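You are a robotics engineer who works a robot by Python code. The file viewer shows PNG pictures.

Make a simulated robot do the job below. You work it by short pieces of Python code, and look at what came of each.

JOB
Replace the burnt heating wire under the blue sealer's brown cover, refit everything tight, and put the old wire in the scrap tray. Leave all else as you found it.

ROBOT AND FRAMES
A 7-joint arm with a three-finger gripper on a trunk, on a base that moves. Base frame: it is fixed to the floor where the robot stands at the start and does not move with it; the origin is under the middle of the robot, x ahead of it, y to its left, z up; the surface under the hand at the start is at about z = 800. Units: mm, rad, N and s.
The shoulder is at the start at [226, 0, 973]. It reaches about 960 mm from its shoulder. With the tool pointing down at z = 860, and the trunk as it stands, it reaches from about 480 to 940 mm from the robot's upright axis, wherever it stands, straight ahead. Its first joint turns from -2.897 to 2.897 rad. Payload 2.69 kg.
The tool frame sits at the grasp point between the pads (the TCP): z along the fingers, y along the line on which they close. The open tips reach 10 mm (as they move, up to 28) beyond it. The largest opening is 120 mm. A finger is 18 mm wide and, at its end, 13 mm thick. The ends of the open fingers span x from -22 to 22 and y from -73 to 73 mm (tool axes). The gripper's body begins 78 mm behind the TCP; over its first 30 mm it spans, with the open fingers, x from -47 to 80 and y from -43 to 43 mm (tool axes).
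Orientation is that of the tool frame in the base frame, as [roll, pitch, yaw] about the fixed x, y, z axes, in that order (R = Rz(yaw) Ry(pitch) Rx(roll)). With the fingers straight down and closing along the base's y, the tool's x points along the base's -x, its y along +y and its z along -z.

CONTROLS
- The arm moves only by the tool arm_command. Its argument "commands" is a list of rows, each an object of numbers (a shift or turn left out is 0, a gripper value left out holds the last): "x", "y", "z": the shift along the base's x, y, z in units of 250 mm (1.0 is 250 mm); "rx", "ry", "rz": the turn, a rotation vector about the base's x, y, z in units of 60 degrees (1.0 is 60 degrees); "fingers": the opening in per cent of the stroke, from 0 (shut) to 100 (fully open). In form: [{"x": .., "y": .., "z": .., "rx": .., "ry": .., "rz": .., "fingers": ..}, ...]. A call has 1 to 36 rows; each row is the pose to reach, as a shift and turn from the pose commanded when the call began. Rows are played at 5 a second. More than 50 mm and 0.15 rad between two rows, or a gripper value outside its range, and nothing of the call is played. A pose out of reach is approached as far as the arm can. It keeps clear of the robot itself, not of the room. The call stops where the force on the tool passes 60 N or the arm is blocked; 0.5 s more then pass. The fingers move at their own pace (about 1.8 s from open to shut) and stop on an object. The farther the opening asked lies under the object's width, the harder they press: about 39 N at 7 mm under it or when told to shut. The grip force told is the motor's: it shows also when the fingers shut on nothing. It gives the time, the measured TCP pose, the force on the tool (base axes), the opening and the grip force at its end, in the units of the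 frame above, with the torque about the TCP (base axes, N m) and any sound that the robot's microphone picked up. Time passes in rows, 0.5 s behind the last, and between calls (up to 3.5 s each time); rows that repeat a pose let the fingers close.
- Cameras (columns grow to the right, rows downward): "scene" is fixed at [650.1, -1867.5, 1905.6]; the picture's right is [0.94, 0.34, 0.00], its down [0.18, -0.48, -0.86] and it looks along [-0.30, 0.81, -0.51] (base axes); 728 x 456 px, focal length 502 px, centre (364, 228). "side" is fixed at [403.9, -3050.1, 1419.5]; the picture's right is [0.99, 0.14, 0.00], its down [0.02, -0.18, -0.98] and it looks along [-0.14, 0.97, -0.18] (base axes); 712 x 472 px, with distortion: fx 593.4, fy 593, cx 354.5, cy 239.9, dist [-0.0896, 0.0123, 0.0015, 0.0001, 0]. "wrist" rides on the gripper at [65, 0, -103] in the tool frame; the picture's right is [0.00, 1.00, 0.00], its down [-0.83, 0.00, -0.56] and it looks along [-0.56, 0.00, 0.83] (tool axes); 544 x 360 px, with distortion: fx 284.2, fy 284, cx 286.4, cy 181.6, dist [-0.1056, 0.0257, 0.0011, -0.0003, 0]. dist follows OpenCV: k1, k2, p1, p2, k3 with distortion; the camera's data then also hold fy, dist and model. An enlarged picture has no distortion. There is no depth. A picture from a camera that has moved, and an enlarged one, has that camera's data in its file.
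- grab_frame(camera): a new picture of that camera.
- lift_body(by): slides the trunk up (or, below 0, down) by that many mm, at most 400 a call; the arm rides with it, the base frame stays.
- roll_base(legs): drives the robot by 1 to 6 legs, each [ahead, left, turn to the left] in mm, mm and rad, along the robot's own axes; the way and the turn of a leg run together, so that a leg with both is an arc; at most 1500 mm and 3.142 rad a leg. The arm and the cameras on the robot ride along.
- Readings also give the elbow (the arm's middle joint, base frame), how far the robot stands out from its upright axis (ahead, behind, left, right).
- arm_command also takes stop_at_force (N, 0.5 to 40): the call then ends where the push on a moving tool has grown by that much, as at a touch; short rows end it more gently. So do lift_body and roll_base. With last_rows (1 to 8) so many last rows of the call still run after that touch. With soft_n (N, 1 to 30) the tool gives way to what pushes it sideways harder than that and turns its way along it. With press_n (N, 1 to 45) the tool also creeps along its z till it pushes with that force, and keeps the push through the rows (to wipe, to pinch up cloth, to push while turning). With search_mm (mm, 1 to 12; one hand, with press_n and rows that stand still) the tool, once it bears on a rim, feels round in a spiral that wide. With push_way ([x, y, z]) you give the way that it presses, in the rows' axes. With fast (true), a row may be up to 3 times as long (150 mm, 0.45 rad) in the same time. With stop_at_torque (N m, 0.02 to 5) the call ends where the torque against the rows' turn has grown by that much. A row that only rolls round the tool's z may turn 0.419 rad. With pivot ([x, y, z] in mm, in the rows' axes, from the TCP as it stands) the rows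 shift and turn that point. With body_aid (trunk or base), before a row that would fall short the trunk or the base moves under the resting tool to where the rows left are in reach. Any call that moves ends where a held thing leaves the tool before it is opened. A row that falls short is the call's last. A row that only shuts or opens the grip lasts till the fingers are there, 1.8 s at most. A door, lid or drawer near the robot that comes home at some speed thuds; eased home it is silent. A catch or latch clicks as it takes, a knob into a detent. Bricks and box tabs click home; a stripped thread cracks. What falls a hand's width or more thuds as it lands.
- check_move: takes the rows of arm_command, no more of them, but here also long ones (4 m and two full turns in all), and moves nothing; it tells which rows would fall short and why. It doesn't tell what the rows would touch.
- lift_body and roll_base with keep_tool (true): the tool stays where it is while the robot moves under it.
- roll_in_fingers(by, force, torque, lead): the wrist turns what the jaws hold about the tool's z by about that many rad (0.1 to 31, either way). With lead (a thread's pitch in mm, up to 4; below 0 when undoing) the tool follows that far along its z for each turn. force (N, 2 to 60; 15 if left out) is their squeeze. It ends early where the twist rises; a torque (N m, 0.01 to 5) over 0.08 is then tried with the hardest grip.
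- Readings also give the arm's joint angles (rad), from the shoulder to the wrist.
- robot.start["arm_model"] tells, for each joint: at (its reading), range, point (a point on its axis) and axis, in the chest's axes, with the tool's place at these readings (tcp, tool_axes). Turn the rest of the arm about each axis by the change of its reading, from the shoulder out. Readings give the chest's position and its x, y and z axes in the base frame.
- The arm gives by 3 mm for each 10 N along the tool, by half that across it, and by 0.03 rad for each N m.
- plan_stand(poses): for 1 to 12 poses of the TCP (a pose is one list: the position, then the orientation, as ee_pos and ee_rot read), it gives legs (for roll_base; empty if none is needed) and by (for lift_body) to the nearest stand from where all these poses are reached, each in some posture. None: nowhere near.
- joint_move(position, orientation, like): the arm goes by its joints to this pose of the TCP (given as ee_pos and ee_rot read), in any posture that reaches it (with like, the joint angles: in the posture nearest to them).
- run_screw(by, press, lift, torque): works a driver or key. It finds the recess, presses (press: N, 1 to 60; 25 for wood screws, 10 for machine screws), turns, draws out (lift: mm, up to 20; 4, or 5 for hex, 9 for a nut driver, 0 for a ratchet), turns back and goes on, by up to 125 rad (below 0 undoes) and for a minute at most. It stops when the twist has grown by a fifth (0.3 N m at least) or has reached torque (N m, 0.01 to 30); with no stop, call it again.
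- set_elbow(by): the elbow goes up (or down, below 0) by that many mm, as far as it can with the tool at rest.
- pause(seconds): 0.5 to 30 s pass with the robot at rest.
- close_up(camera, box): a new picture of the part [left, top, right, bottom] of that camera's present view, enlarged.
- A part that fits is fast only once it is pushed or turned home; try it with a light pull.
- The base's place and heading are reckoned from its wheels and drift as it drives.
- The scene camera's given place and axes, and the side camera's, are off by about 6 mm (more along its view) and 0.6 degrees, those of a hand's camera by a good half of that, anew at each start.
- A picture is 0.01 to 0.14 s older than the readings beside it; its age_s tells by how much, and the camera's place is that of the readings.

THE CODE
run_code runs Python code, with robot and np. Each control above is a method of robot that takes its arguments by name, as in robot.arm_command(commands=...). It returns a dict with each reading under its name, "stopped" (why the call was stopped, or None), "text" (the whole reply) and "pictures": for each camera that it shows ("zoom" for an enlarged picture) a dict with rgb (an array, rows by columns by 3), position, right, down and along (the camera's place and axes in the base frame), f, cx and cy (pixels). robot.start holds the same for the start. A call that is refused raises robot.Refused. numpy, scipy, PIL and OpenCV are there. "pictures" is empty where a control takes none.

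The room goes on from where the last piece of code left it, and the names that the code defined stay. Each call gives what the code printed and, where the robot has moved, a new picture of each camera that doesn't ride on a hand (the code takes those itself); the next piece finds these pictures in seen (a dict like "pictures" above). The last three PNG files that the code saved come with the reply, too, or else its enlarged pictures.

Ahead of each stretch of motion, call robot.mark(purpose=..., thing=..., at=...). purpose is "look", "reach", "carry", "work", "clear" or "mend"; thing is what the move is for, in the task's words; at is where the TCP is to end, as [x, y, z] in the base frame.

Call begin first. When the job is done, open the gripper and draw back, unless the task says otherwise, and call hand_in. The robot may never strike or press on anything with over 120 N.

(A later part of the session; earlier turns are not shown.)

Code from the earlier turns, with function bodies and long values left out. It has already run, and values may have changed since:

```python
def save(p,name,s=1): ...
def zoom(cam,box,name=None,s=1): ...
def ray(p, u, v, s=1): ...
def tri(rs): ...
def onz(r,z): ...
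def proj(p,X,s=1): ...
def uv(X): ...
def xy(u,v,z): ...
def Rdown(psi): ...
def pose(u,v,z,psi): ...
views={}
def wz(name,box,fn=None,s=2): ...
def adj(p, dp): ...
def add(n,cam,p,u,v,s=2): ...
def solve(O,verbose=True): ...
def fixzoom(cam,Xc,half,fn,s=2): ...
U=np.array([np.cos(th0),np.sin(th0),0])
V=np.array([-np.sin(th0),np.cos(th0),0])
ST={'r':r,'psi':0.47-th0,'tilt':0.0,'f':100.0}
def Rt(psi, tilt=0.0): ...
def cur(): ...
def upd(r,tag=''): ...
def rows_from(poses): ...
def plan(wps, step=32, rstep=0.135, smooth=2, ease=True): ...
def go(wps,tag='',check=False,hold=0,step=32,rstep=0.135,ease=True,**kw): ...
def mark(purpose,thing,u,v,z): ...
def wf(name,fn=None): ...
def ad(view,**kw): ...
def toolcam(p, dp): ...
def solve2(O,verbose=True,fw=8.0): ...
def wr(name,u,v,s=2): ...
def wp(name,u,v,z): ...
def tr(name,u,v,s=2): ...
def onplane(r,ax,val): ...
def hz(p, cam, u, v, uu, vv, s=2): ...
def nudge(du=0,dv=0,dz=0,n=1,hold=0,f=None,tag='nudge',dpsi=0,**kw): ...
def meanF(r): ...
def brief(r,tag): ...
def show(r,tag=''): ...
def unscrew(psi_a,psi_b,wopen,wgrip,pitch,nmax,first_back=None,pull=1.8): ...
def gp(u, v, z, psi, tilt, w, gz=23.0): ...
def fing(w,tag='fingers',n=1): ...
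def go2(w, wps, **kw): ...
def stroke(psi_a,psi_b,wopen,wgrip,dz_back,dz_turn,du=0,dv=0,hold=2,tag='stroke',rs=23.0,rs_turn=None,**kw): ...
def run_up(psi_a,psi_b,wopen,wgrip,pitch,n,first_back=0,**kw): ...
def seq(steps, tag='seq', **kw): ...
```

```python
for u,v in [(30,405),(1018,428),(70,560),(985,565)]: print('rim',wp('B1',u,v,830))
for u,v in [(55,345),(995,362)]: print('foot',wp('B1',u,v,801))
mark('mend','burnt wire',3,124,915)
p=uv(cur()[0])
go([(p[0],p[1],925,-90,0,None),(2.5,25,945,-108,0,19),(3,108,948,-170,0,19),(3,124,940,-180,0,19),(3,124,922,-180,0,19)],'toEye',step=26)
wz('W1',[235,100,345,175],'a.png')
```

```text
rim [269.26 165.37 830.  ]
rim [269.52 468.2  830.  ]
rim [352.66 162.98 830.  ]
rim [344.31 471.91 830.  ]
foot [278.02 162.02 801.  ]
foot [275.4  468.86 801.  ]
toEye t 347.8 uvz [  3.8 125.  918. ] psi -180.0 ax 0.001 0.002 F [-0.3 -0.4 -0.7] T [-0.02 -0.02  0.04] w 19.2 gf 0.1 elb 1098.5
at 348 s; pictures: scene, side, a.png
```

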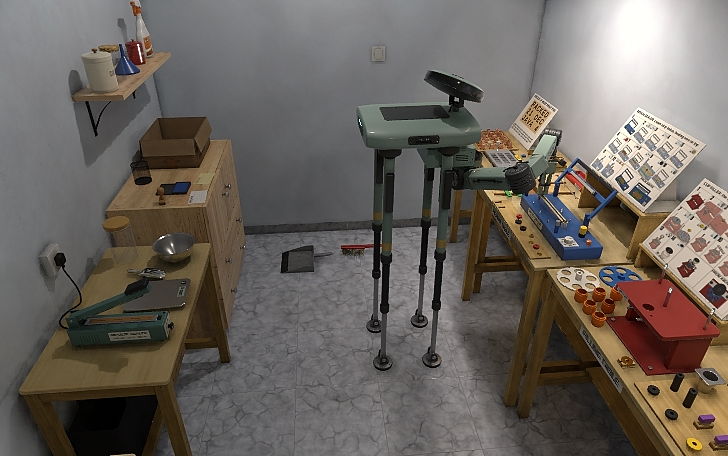

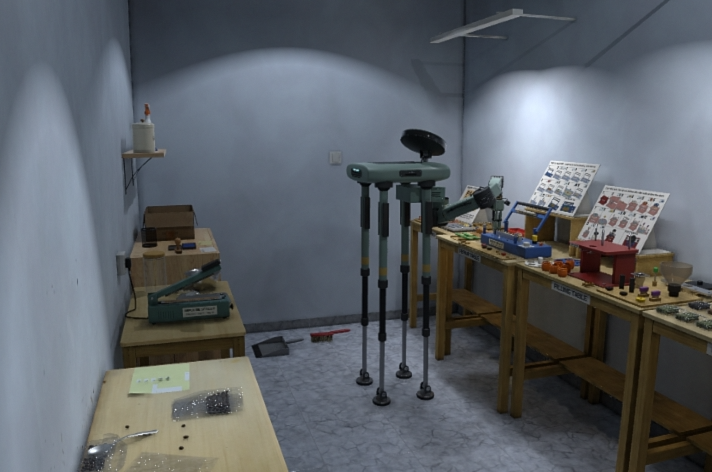

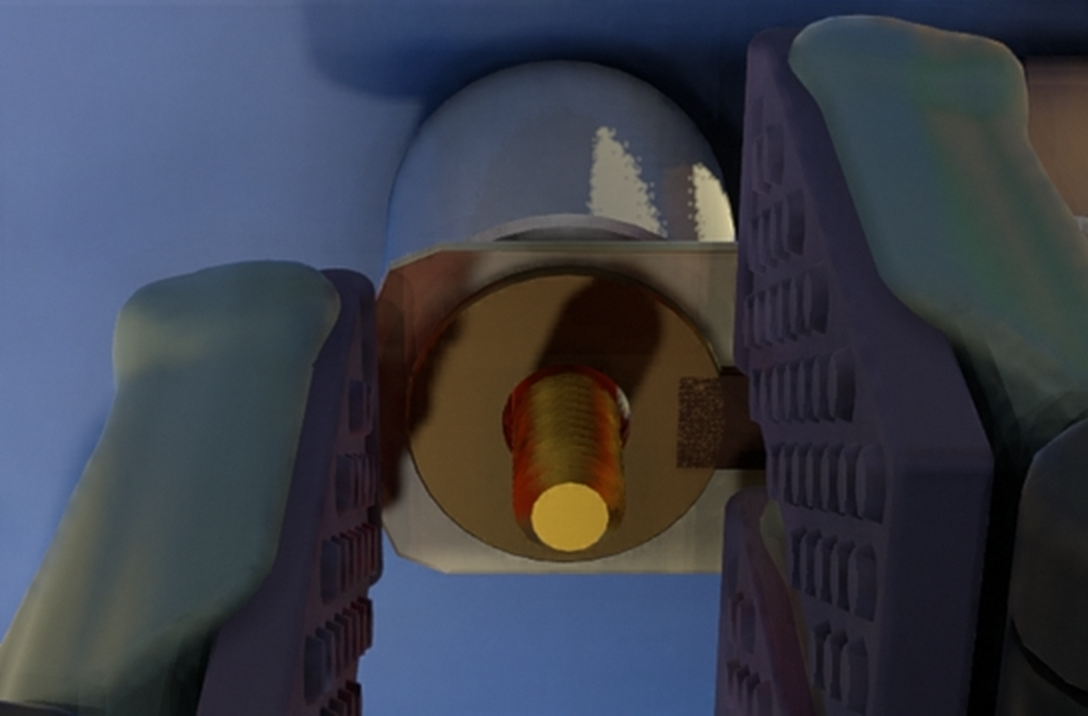

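```python
seq([(-0.7,-0.6,0,None),(-0.7,-0.6,-1.5,None),(-0.7,-0.6,-3,None),(-0.7,-0.6,-4,None),(-0.7,-0.6,-4,None),(-0.7,-0.6,-4,None)],'seat')
wz('t',[235,100,345,175],'a.png')
```

```text
seat t 349.1 uvz [  2.4 123.2 915.3] psi -179.9 ax 0.001 0.002 F [-0.4  0.2  0.4] T [-0.    0.02  0.  ] w 19.2 gf 0.1 elb 1096.9
at 349 s; pictures: scene, side, a.png
```

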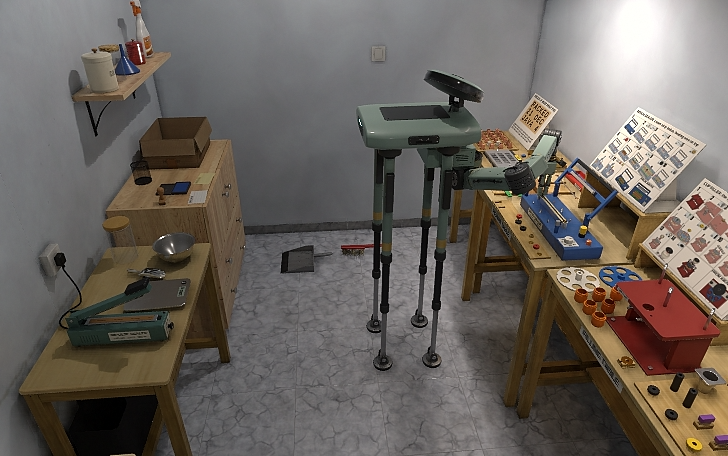

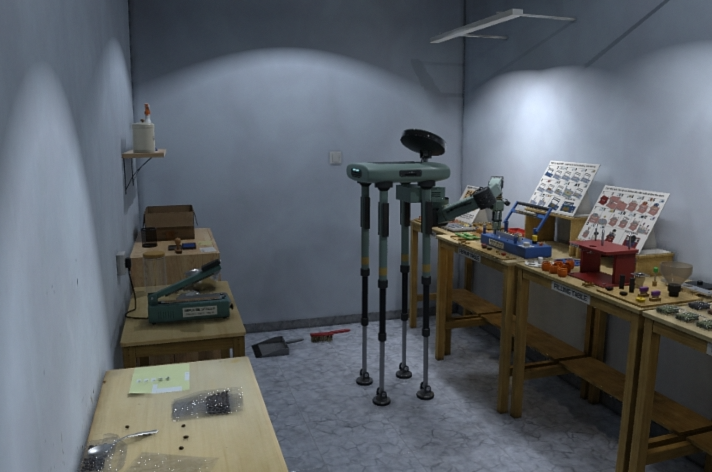

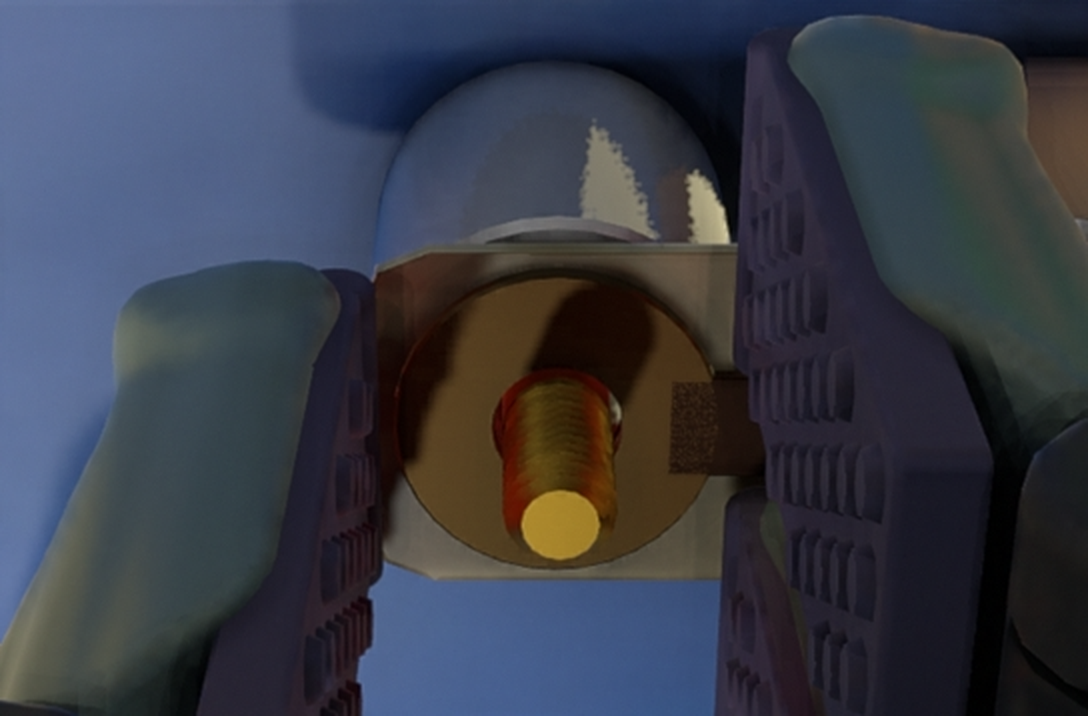

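```python
seq([(0,0,-2,None),(0,0,-2,None),(0,0,-2,None),(0,0,-2,13.8),(0,0,-2,13.8),(0,0,-2,13.8)],'pinch')
wz('t',[235,100,345,175],'a.png')
```

```text
pinch t 355.2 uvz [  2.2 123.2 915.4] psi -180.0 ax 0.005 0.004 F [-0.3 -0.2  7.6] T [-0.02  0.02  0.01] w 12.5 gf 0.1 elb 1095.0
at 355 s; pictures: scene, side, a.png
```

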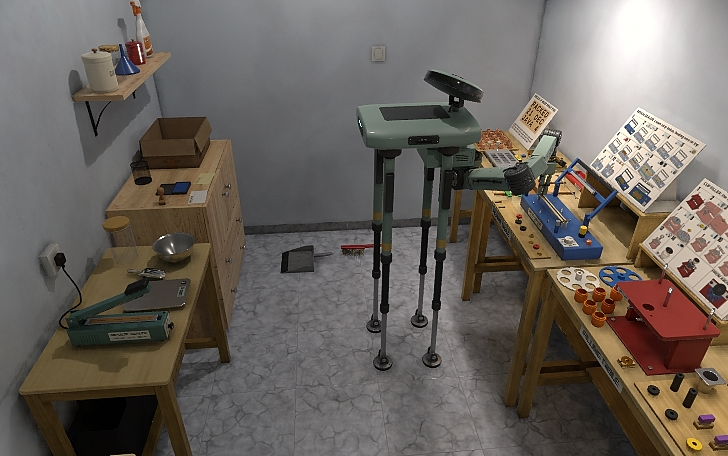

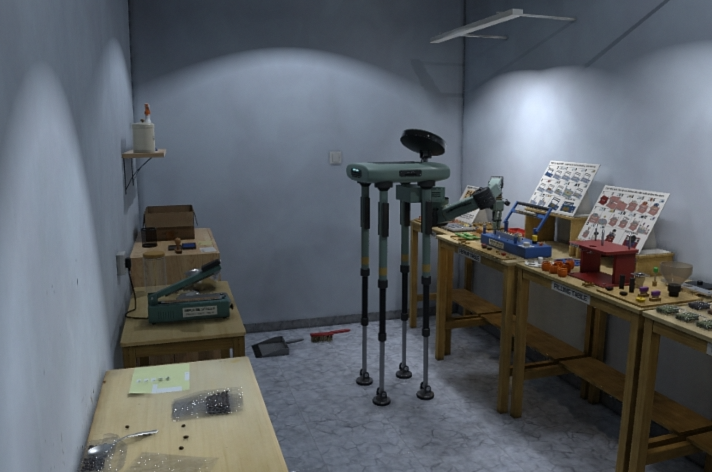

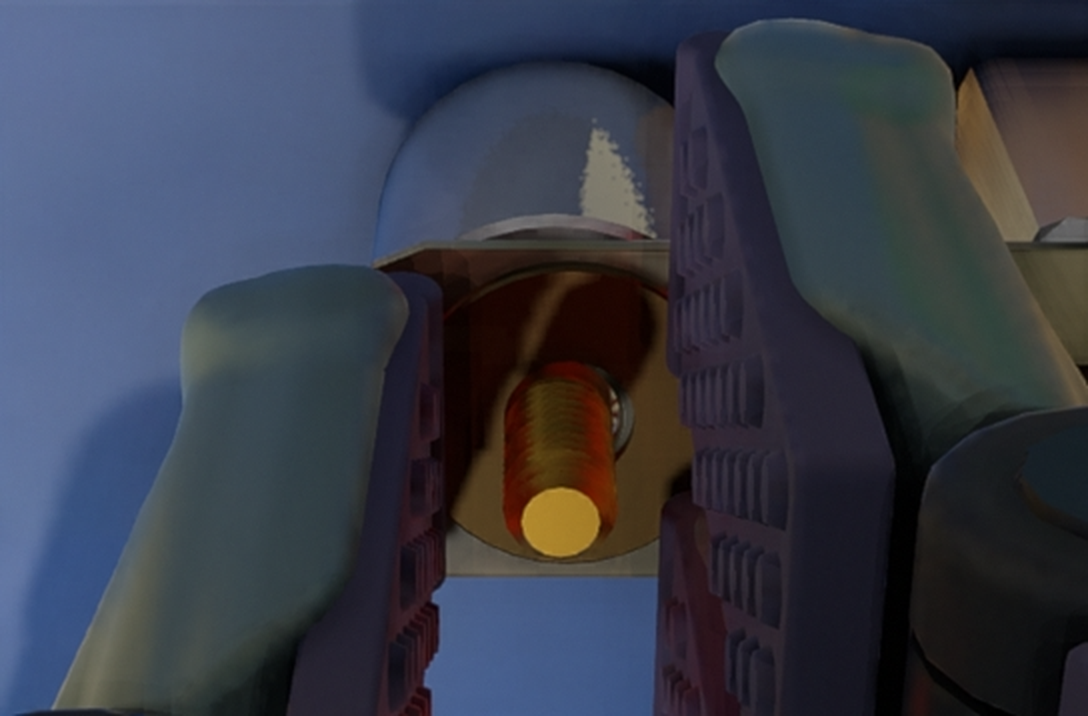

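```python
seq([(0,0,3.5,None),(0,0,3.5,19.3),(0,-0.3,3.5,19.3),(0,-0.3,1.5,19.3),(0,-0.3,0,19.3),(0,-0.3,0,19.3),(0,-0.3,0,19.3)],'reseat')
wz('t',[235,100,345,175],'a.png')
```

```text
reseat t 356.9 uvz [  2.1 123.  915.1] psi -180.0 ax 0.006 0.004 F [0.3 1.2 7.2] T [-0.09  0.03  0.  ] w 19.2 gf 0.0 elb 1097.2
at 357 s; pictures: scene, side, a.png
```

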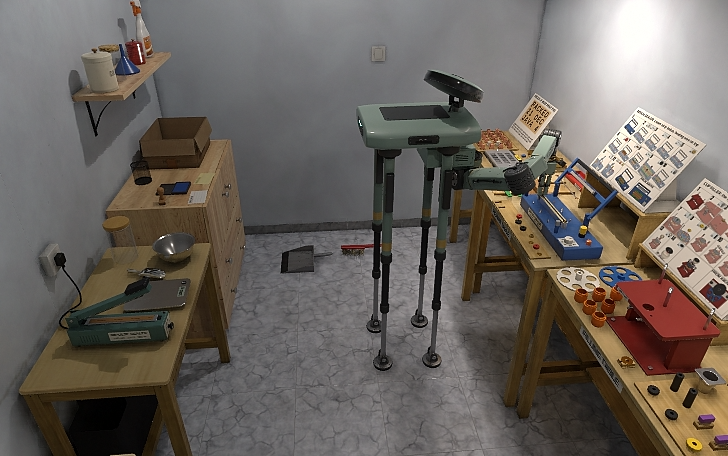

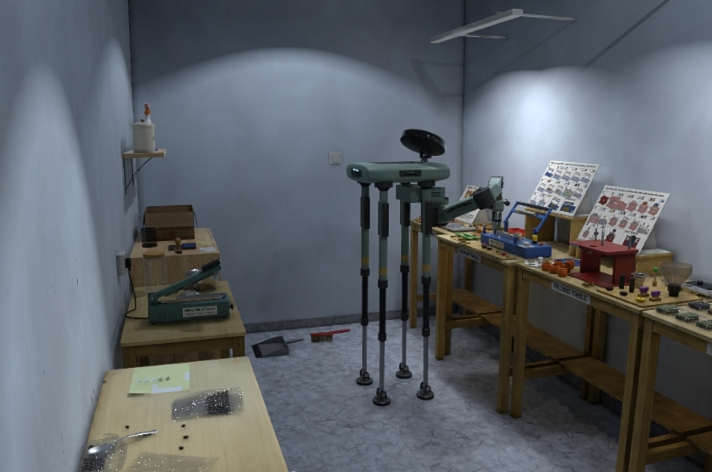

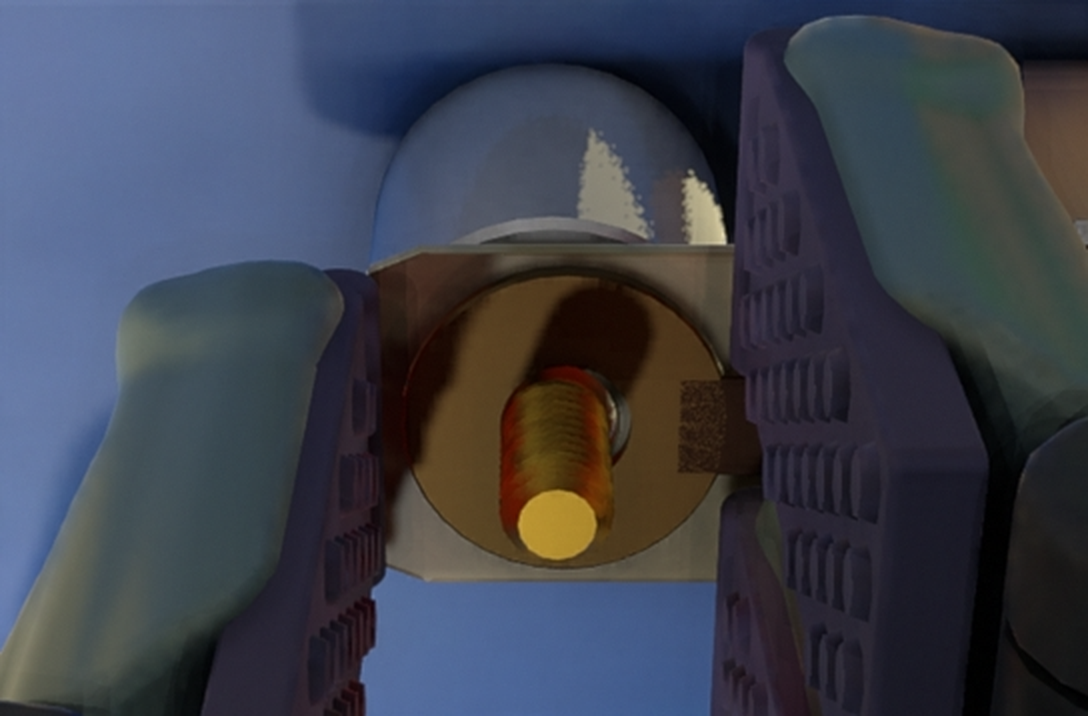

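```python
seq([(0,0,0,15.3),(0,0,0,15.3)],'pinch')
wz('t',[235,100,345,175],'a.png')
```

```text
pinch t 358.1 uvz [  2.  123.  915.2] psi -179.9 ax 0.007 0.008 F [-0.1  0.8  8.8] T [ 0.01 -0.03  0.  ] w 17.8 gf 0.0 elb 1093.6
at 358 s; pictures: scene, side, a.png
```

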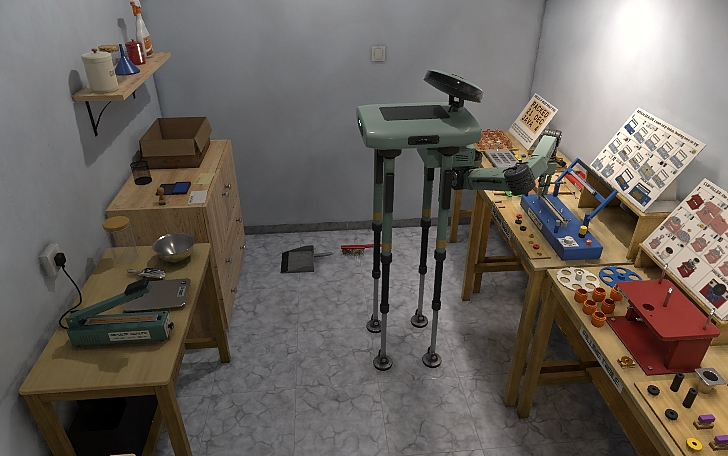

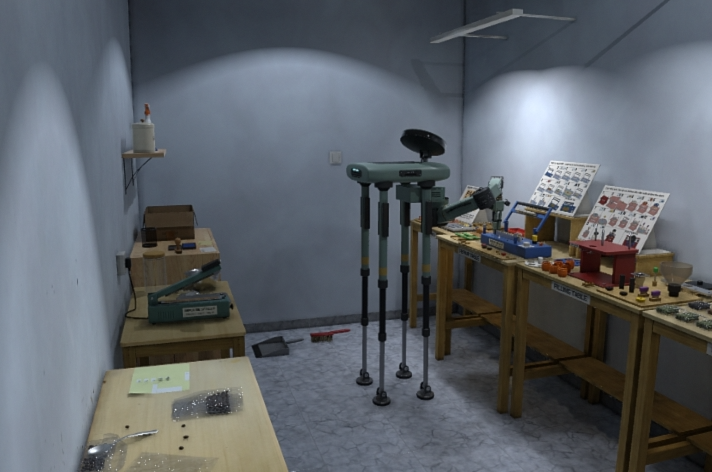

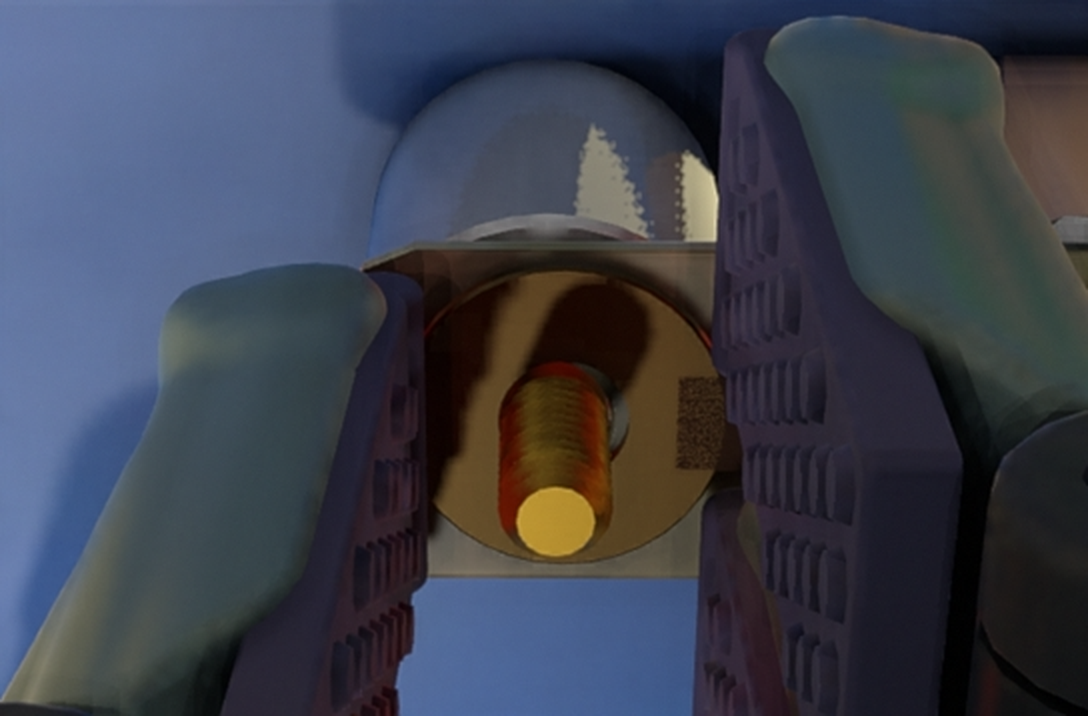

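```python
def seqr(steps,tag='seq',**kw):
    # steps: cumulative (du,dv,dz,ru,rv,rz,width or None); rotations in rad about u, v, z
    rows=[]
    for du,dv,dz,ru,rv,rz,w in steps:
        d=(du*U+dv*V+np.array([0,0,dz]))/250;q=(ru*U+rv*V+np.array([0,0,rz]))/(np.pi/3)
        row=dict(x=float(d[0]),y=float(d[1]),z=float(d[2]),rx=float(q[0]),ry=float(q[1]),rz=float(q[2]))
        if w is not None: row['fingers']=w/1.2;ST['f']=w/1.2
        rows.append(row)
    return upd(robot.arm_command(commands=rows,**kw),tag)
a_=(0.15,0.7);rr=(-0.010,0.006,0)
seqr([(0,0,4.5,0,0,0,None),(*a_,4.5,*rr,17.3),(*a_,4.5,*rr,17.3),(*a_,4.5,*rr,17.3),(*a_,2,*rr,17.3),(*a_,0,*rr,17.3),(*a_,0,*rr,17.3),(*a_,0,*rr,17.3)],'reseat')
wz('t',[235,100,345,175],'a.png')
```

```text
reseat t 359.8 uvz [  2.7 125.7 914.2] psi -180.0 ax -0.003 -0.012 F [-0.5  0.9  6.9] T [-0.05 -0.02  0.  ] w 16.4 gf 2.1 elb 1100.7
at 360 s; pictures: scene, side, a.png
```

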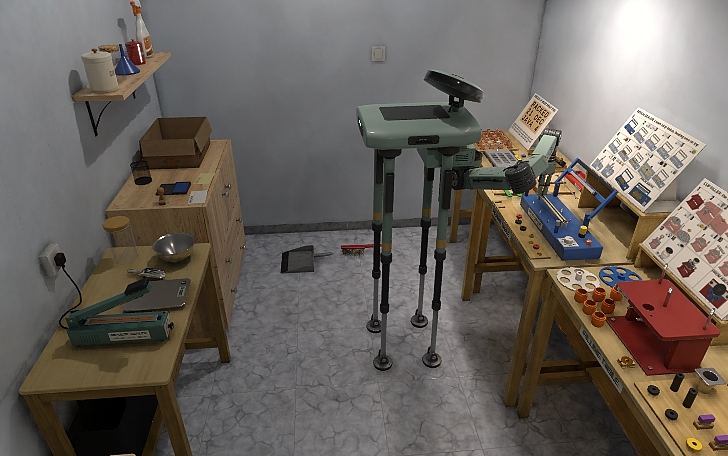

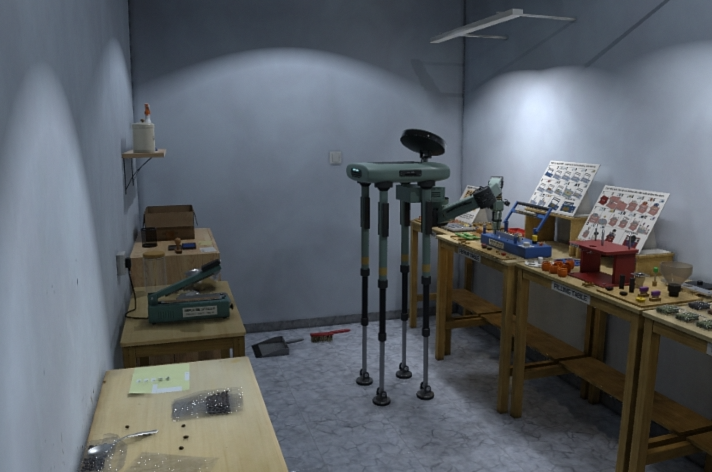

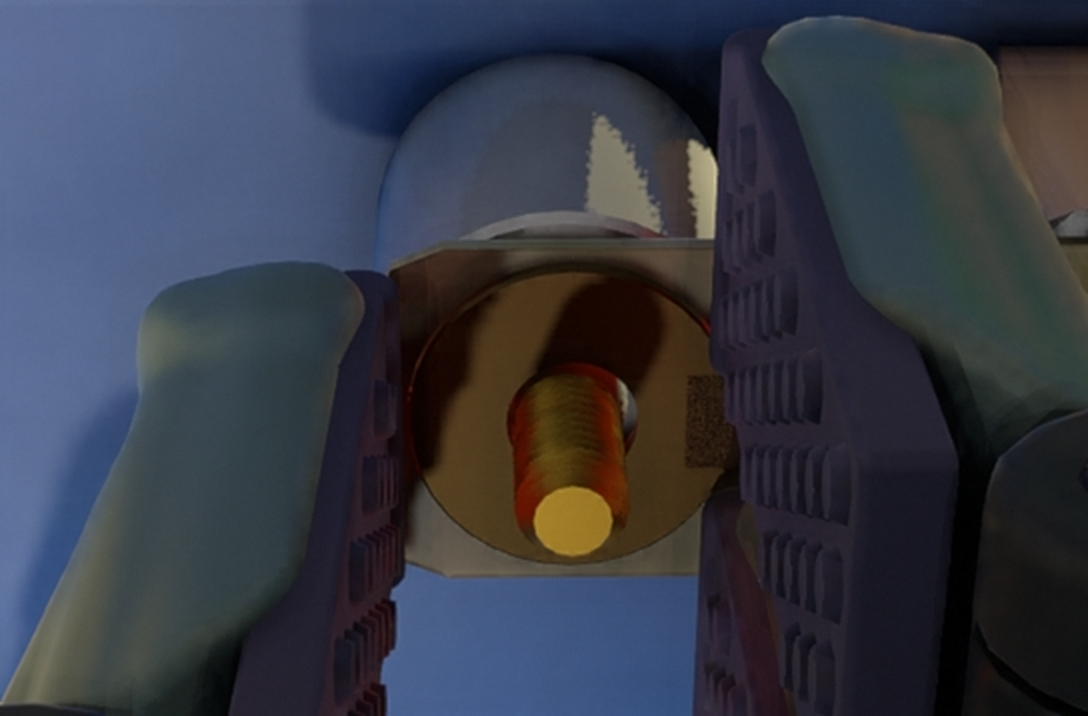

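```python
seq([(0,0,0,14.2),(0,0,0,14.2),(0,0,0,14.2)],'pinch')
wz('t',[235,100,345,175],'a.png')
```

```text
pinch t 360.8 uvz [  2.7 125.7 914.2] psi -179.9 ax 0.000 -0.012 F [-0.5  0.2  7.8] T [ 0.01  0.04 -0.02] w 15.7 gf 6.1 elb 1100.7
at 361 s; pictures: scene, side, a.png
```

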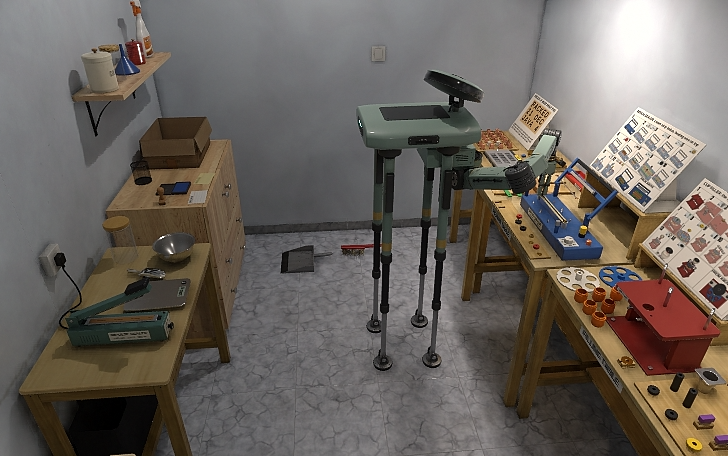

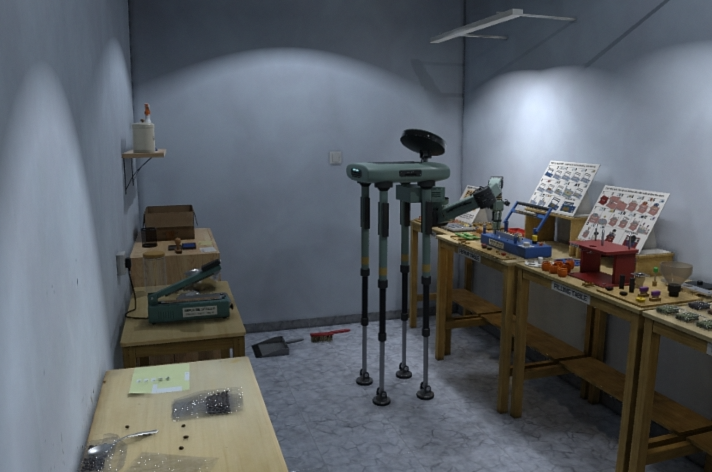

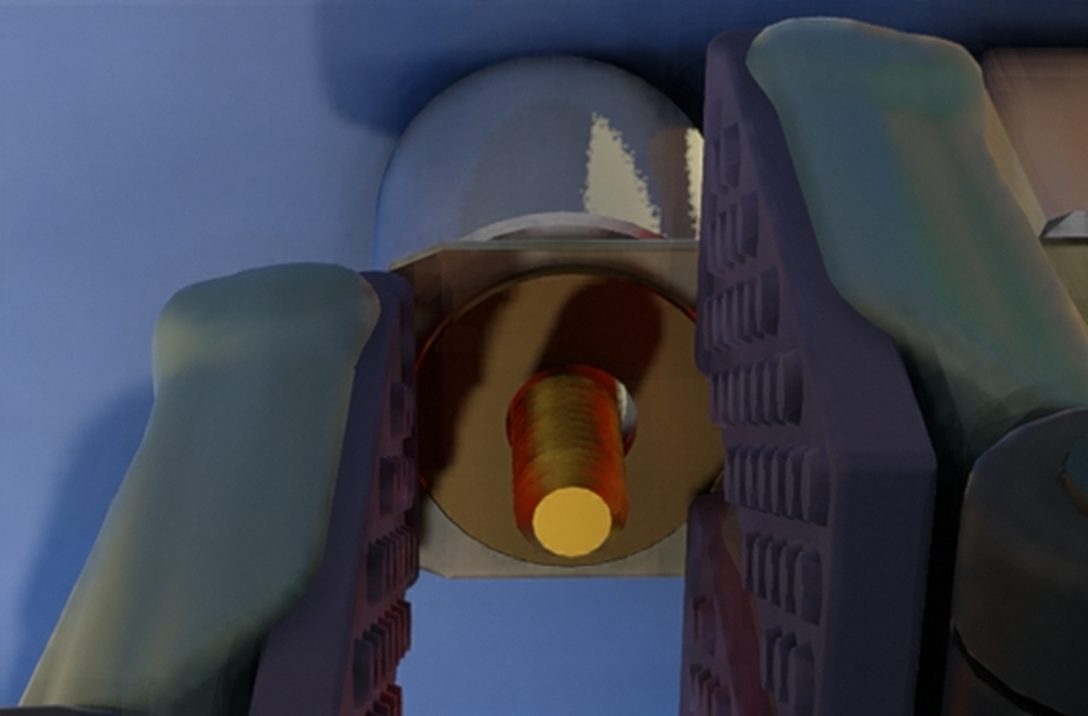

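```python
mark('work','burnt wire',3,124,928)
seqr([(0,0,1.5,0,0,0,None),(0,0,3,0,0,0,None),(0,-0.1,4.5,0.006,0,0,None),(0,-0.2,6,0.012,0,0,None),(0,-0.4,7.5,0.018,0,0,None),(0,-0.4,7.5,0.018,0,0,None)],'raise')
wz('t',[235,100,345,175],'a.png');s1=fixzoom('side',xy(3,60,895),8,'b.png')
```

```text
raise t 362.1 uvz [  3.2 124.2 917.4] psi -180.0 ax -0.001 0.001 F [-0.4 -0.7  0.6] T [ 0.02  0.   -0.02] w 13.1 gf 0.0 elb 1100.6 STOP stopped in row 5: the held thing left the tool; the commanded pose is now the measured one
    stopped in row 5: the held thing left the tool; the commanded pose is now the measured one
at 362 s; pictures: scene, side, a.png, b.png
```

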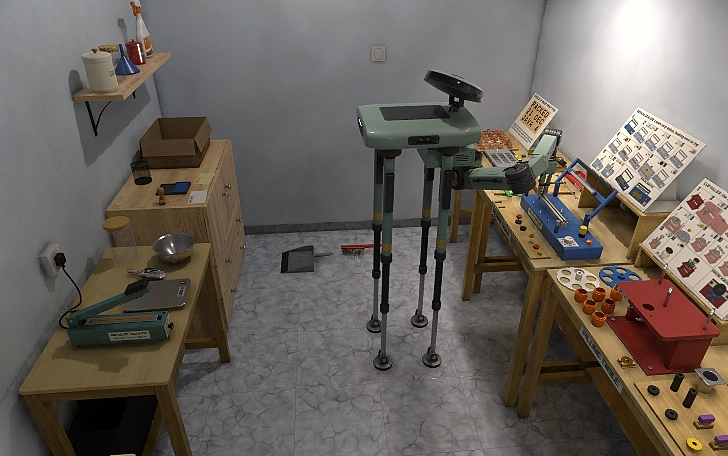

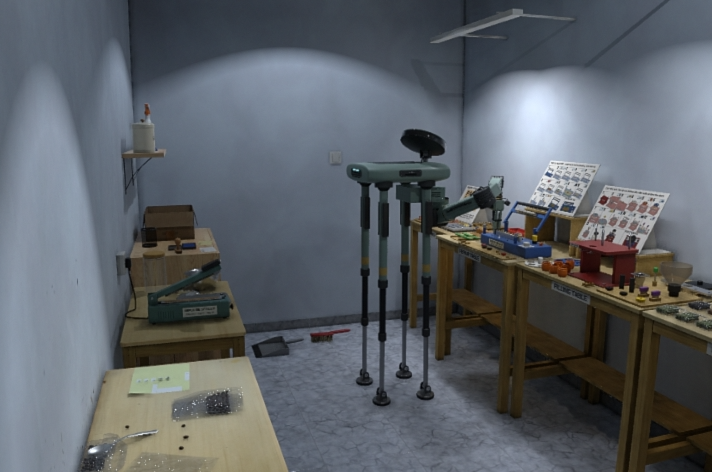

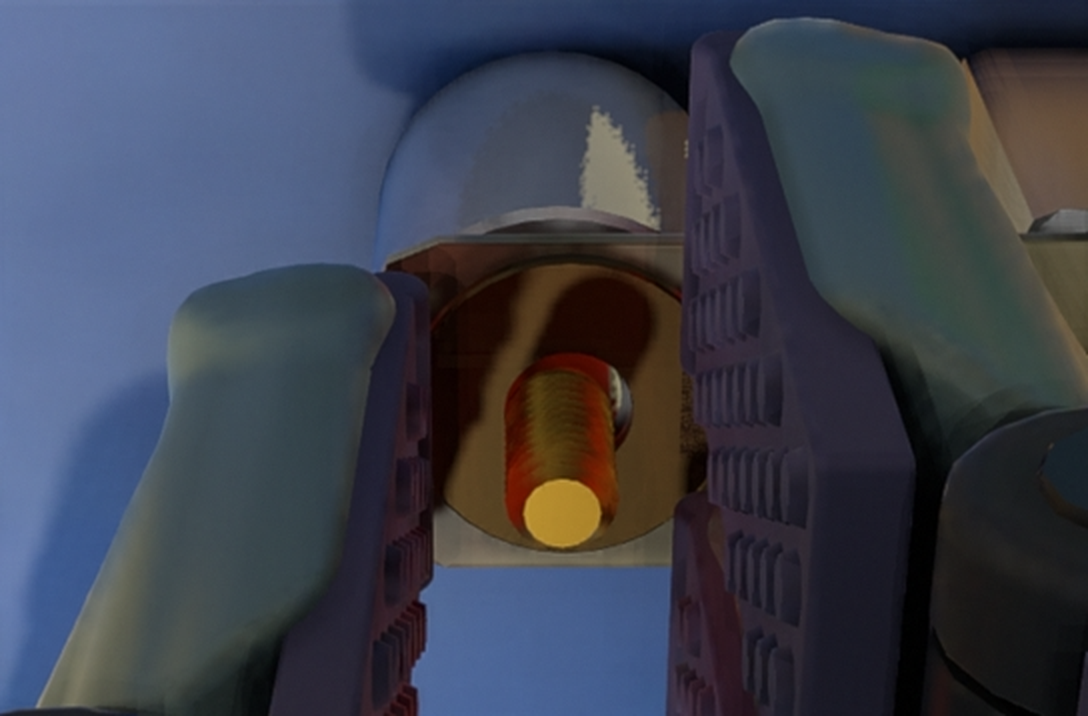

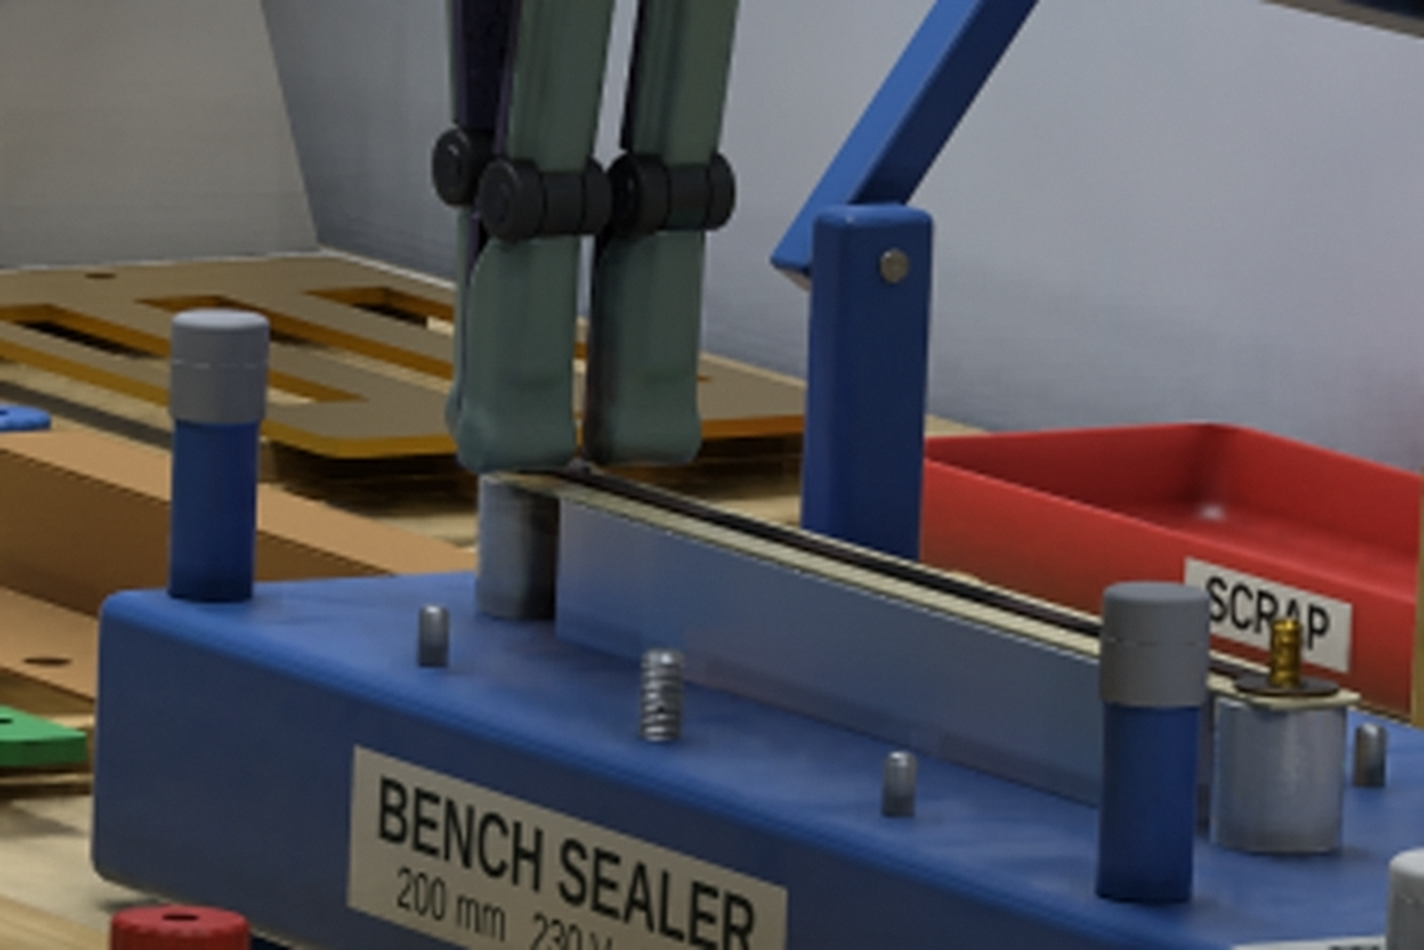

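```python
mark('reach','cream strip with the burnt wire',2.5,-1,914)
p=uv(cur()[0])
go2(19,[(p[0],p[1],938,-180,0,19),(3,100,946,-165,0,21),(2.5,15,942,-98,0,22),(2.3,-1,932,-89.7,0,22),(2.3,-1,920,-89.7,0,22)],tag='toStrip',step=26)
wz('X1',[235,95,345,170],'a.png');wz('X2',[230,60,350,320])
```

```text
toStrip t 366.0 uvz [  1.9  -2.4 919.1] psi -89.9 ax 0.001 0.000 F [-0.1  0.5  0.1] T [-0.01 -0.   -0.03] w 21.5 gf 0.0 elb 1072.1
at 366 s; pictures: scene, side, a.png
```

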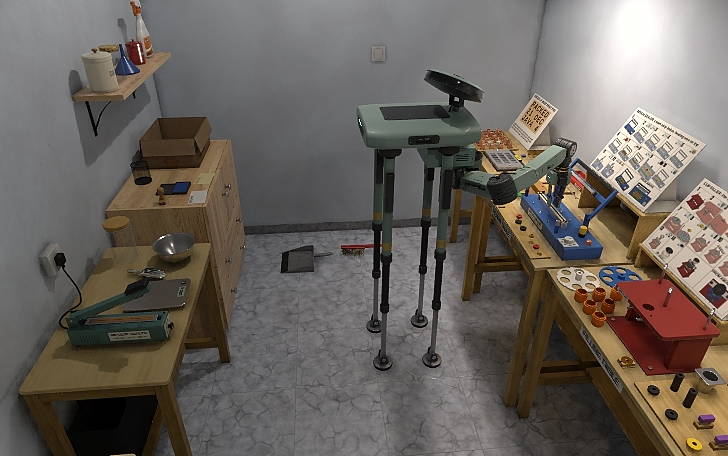

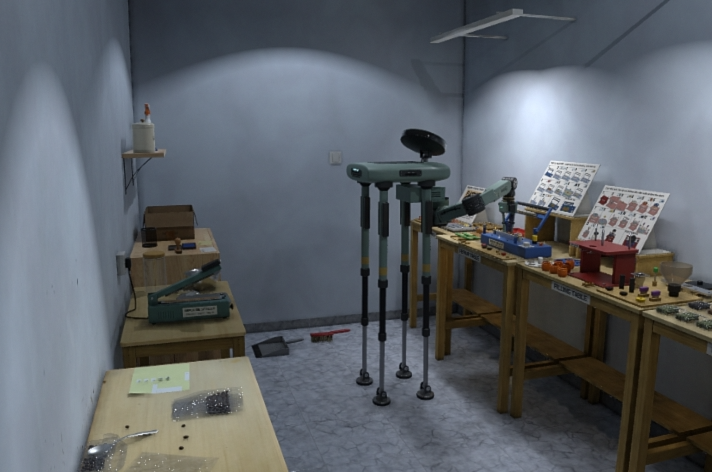

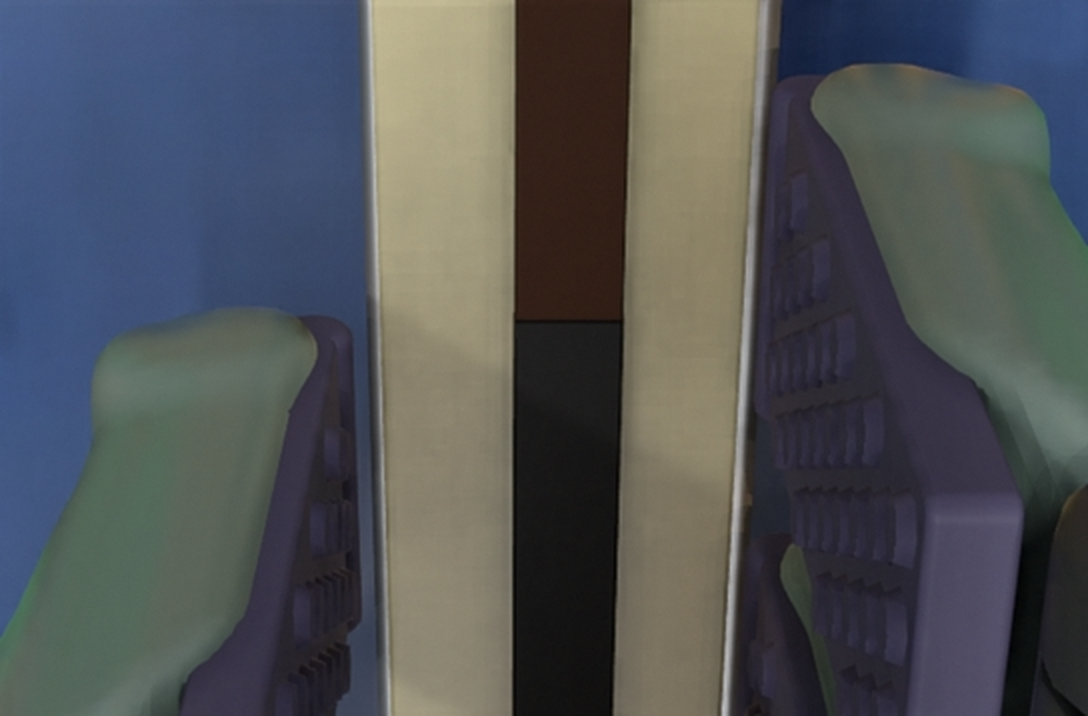

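```python
seq([(0.3,0,0,20.7),(0.3,0,0,20.7)]+[(0.3,0,-1.2*k,20.7) for k in range(1,9)],'seat',stop_at_force=3)
wz('t',[235,95,345,170],'a.png')
```

```text
seat t 368.6 uvz [  3.5   0.8 912.6] psi -89.9 ax 0.001 0.000 F [-0.2 -0.2  0.6] T [-0.01  0.    0.02] w 21.5 gf 0.4 elb 1065.7 STOP stopped in row 10: the force on the tool changed by as much as was asked; the commanded pose now lies on the row's line, as far along as the tool got
    stopped in row 10: the force on the tool changed by as much as was asked; the commanded pose now lies on the row's line, as far along as the tool got
at 369 s; pictures: scene, side, a.png
```

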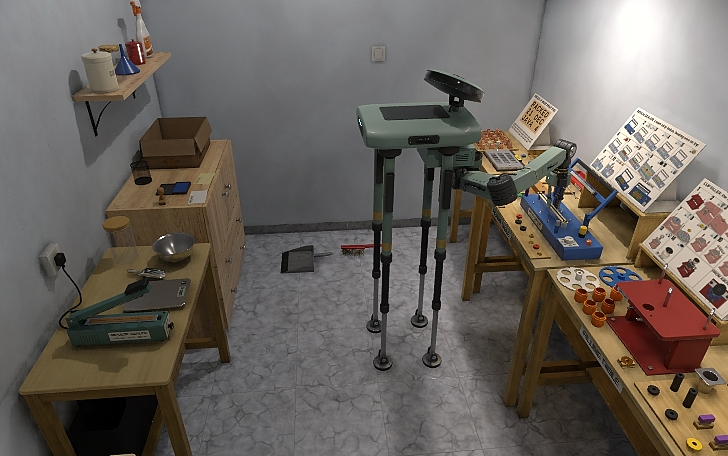

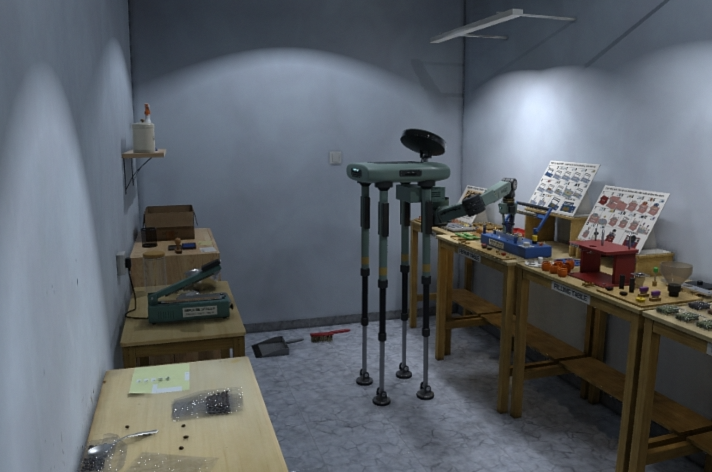

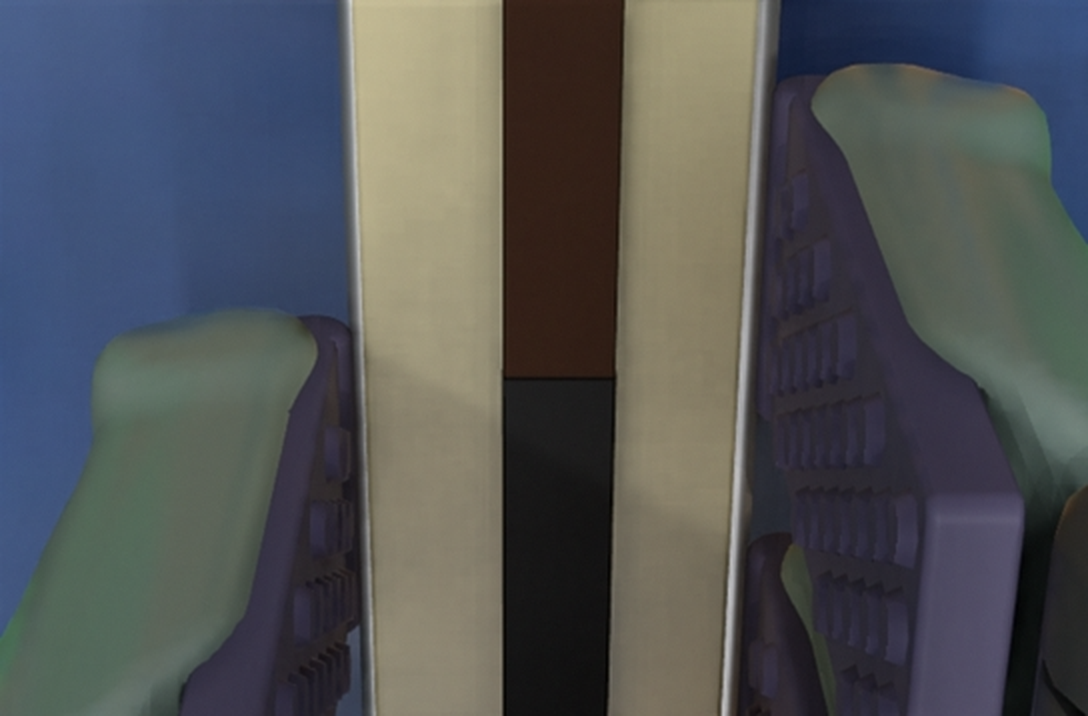

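```python
def edges(p,row,lo,hi,halfrows=6):
    im=np.asarray(p['rgb']).astype(float).mean(2);r=int(row);g=im[max(0,r-halfrows):r+halfrows+1].mean(0);d=np.abs(np.gradient(g))
    i=lo+np.argmax(d[lo:hi]);w=d[i-1:i+2];return i+(w@[-1,0,1])/w.sum()
def zfromw(name,l,r,row,wid,s=2):
    A=onplane(tr(name,l,row,s),2,27);B=onplane(tr(name,r,row,s),2,27);o=tr(name,l,row,s)[0]
    return o[2]+(27-o[2])*wid/abs(B[1]-A[1])
views['Y1']=views['t']
wz('old',[245,100,335,160])
print('old on strip (tips 25.4):',zfromw('old',310,807,10,20),zfromw('old',484,632,10,6))
for nm in ('X1','Y1'):
    for row in (20,100,200,300):
        p=views[nm]
        g=np.asarray(p['rgb']).astype(float)[row-5:row+6].mean(0)
        yl=g[:,0]+g[:,1]-2*g[:,2];d=np.gradient(yl)
        def pk(lo,hi,sg):
            i=lo+np.argmax(sg*d[lo:hi]);w=np.clip(sg*d[i-2:i+3],0,None);return i+(w@np.arange(-2,3))/w.sum()
        l=pk(168,200,1);r_=pk(355,385,-1);a=edges(p,row,240,265);b=edges(p,row,295,325)
        print(nm,row,round(l,1),round(r_,1),'strip z',round(zfromw(nm,l,r_,row,20,1),2),'ribbon z',round(zfromw(nm,a,b,row,6,1),2))
```

```text
old on strip (tips 25.4): 29.328458239684906 30.31636334806403
X1 20 185.7 378.2 strip z 34.02 ribbon z 33.41
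X1 100 187.9 373.9 strip z 34.01 ribbon z 33.35
X1 200 190.8 368.4 strip z 34.31 ribbon z 31.44
X1 300 193.2 363.0 strip z 34.05 ribbon z 31.43
Y1 20 176.0 377.8 strip z 27.71 ribbon z 27.58
Y1 100 178.8 373.3 strip z 28.02 ribbon z 27.06
Y1 200 182.1 368.1 strip z 27.98 ribbon z 25.84
Y1 300 185.4 362.8 strip z 28.09 ribbon z 25.79
at 369 s; pictures: 320_zoom.png
```

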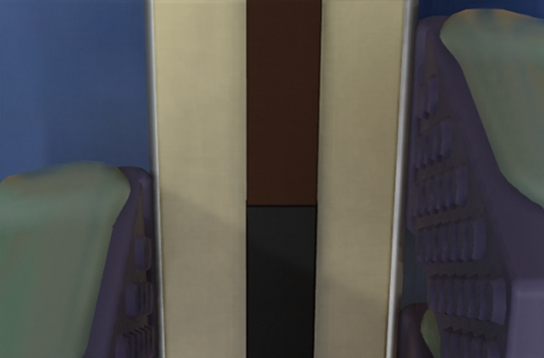

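```python
def stripz(nm='t'):
    p=views[nm];out=[]
    for row in (20,100,200,300):
        g=np.asarray(p['rgb']).astype(float)[row-5:row+6].mean(0);yl=g[:,0]+g[:,1]-2*g[:,2];d=np.gradient(yl)
        def pk(lo,hi,sg):
            i=lo+np.argmax(sg*d[lo:hi]);w=np.clip(sg*d[i-2:i+3],0,None);return i+(w@np.arange(-2,3))/w.sum()
        out.append(zfromw(nm,pk(168,200,1),pk(355,385,-1),row,20,1)-3.9)
    return np.array(out)
seq([(0,0,1.7,None),(0,0,1.7,None)],'up')
wz('t',[235,95,345,170]);print('strip top at tool z',stripz())
```

```text
up t 369.0 uvz [  3.6  -0.9 914. ] psi -89.9 ax 0.001 0.000 F [-0.1  0.7 -0.1] T [-0.   -0.01  0.02] w 21.5 gf 0.1 elb 1068.9 
strip top at tool z [24.88 24.92 25.23 25.28]
at 369 s; pictures: scene, side, 322_zoom.png
```

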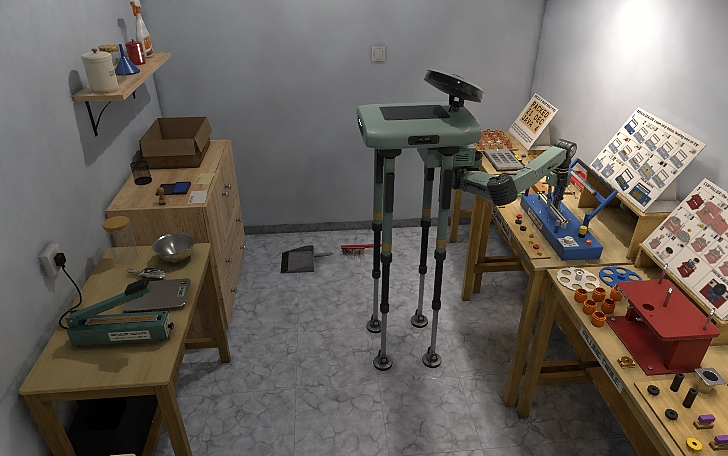

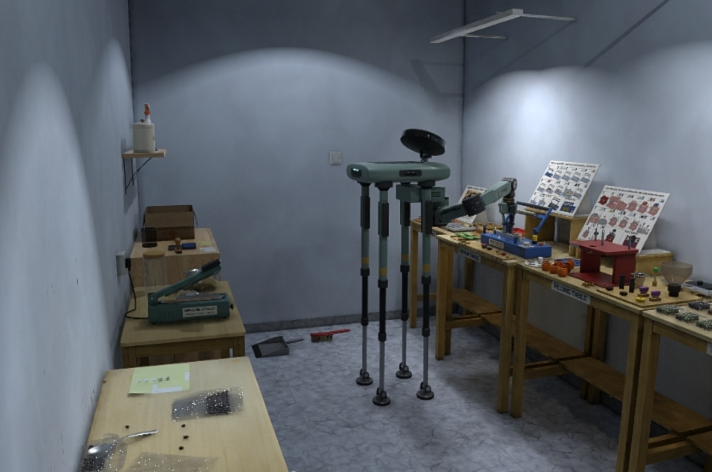

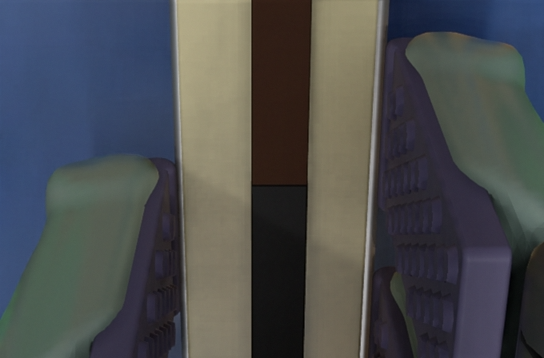

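```python
seq([(0,0,0.3,None),(0,0,0.3,17.2),(0,0,0.3,17.2),(0,0,0.3,17.2),(0,0,0.3,17.2)],'pinch')
wz('t',[235,95,345,170],'a.png');print('strip top at tool z',stripz())
```

```text
pinch t 370.3 uvz [  2.7  -0.4 915.2] psi -89.9 ax 0.001 0.000 F [-0.3  0.1 -0. ] T [ 0.02  0.   -0.02] w 17.7 gf 0.0 elb 1068.4 
strip top at tool z [26.   32.66 42.41 18.68]
at 370 s; pictures: scene, side, a.png
```

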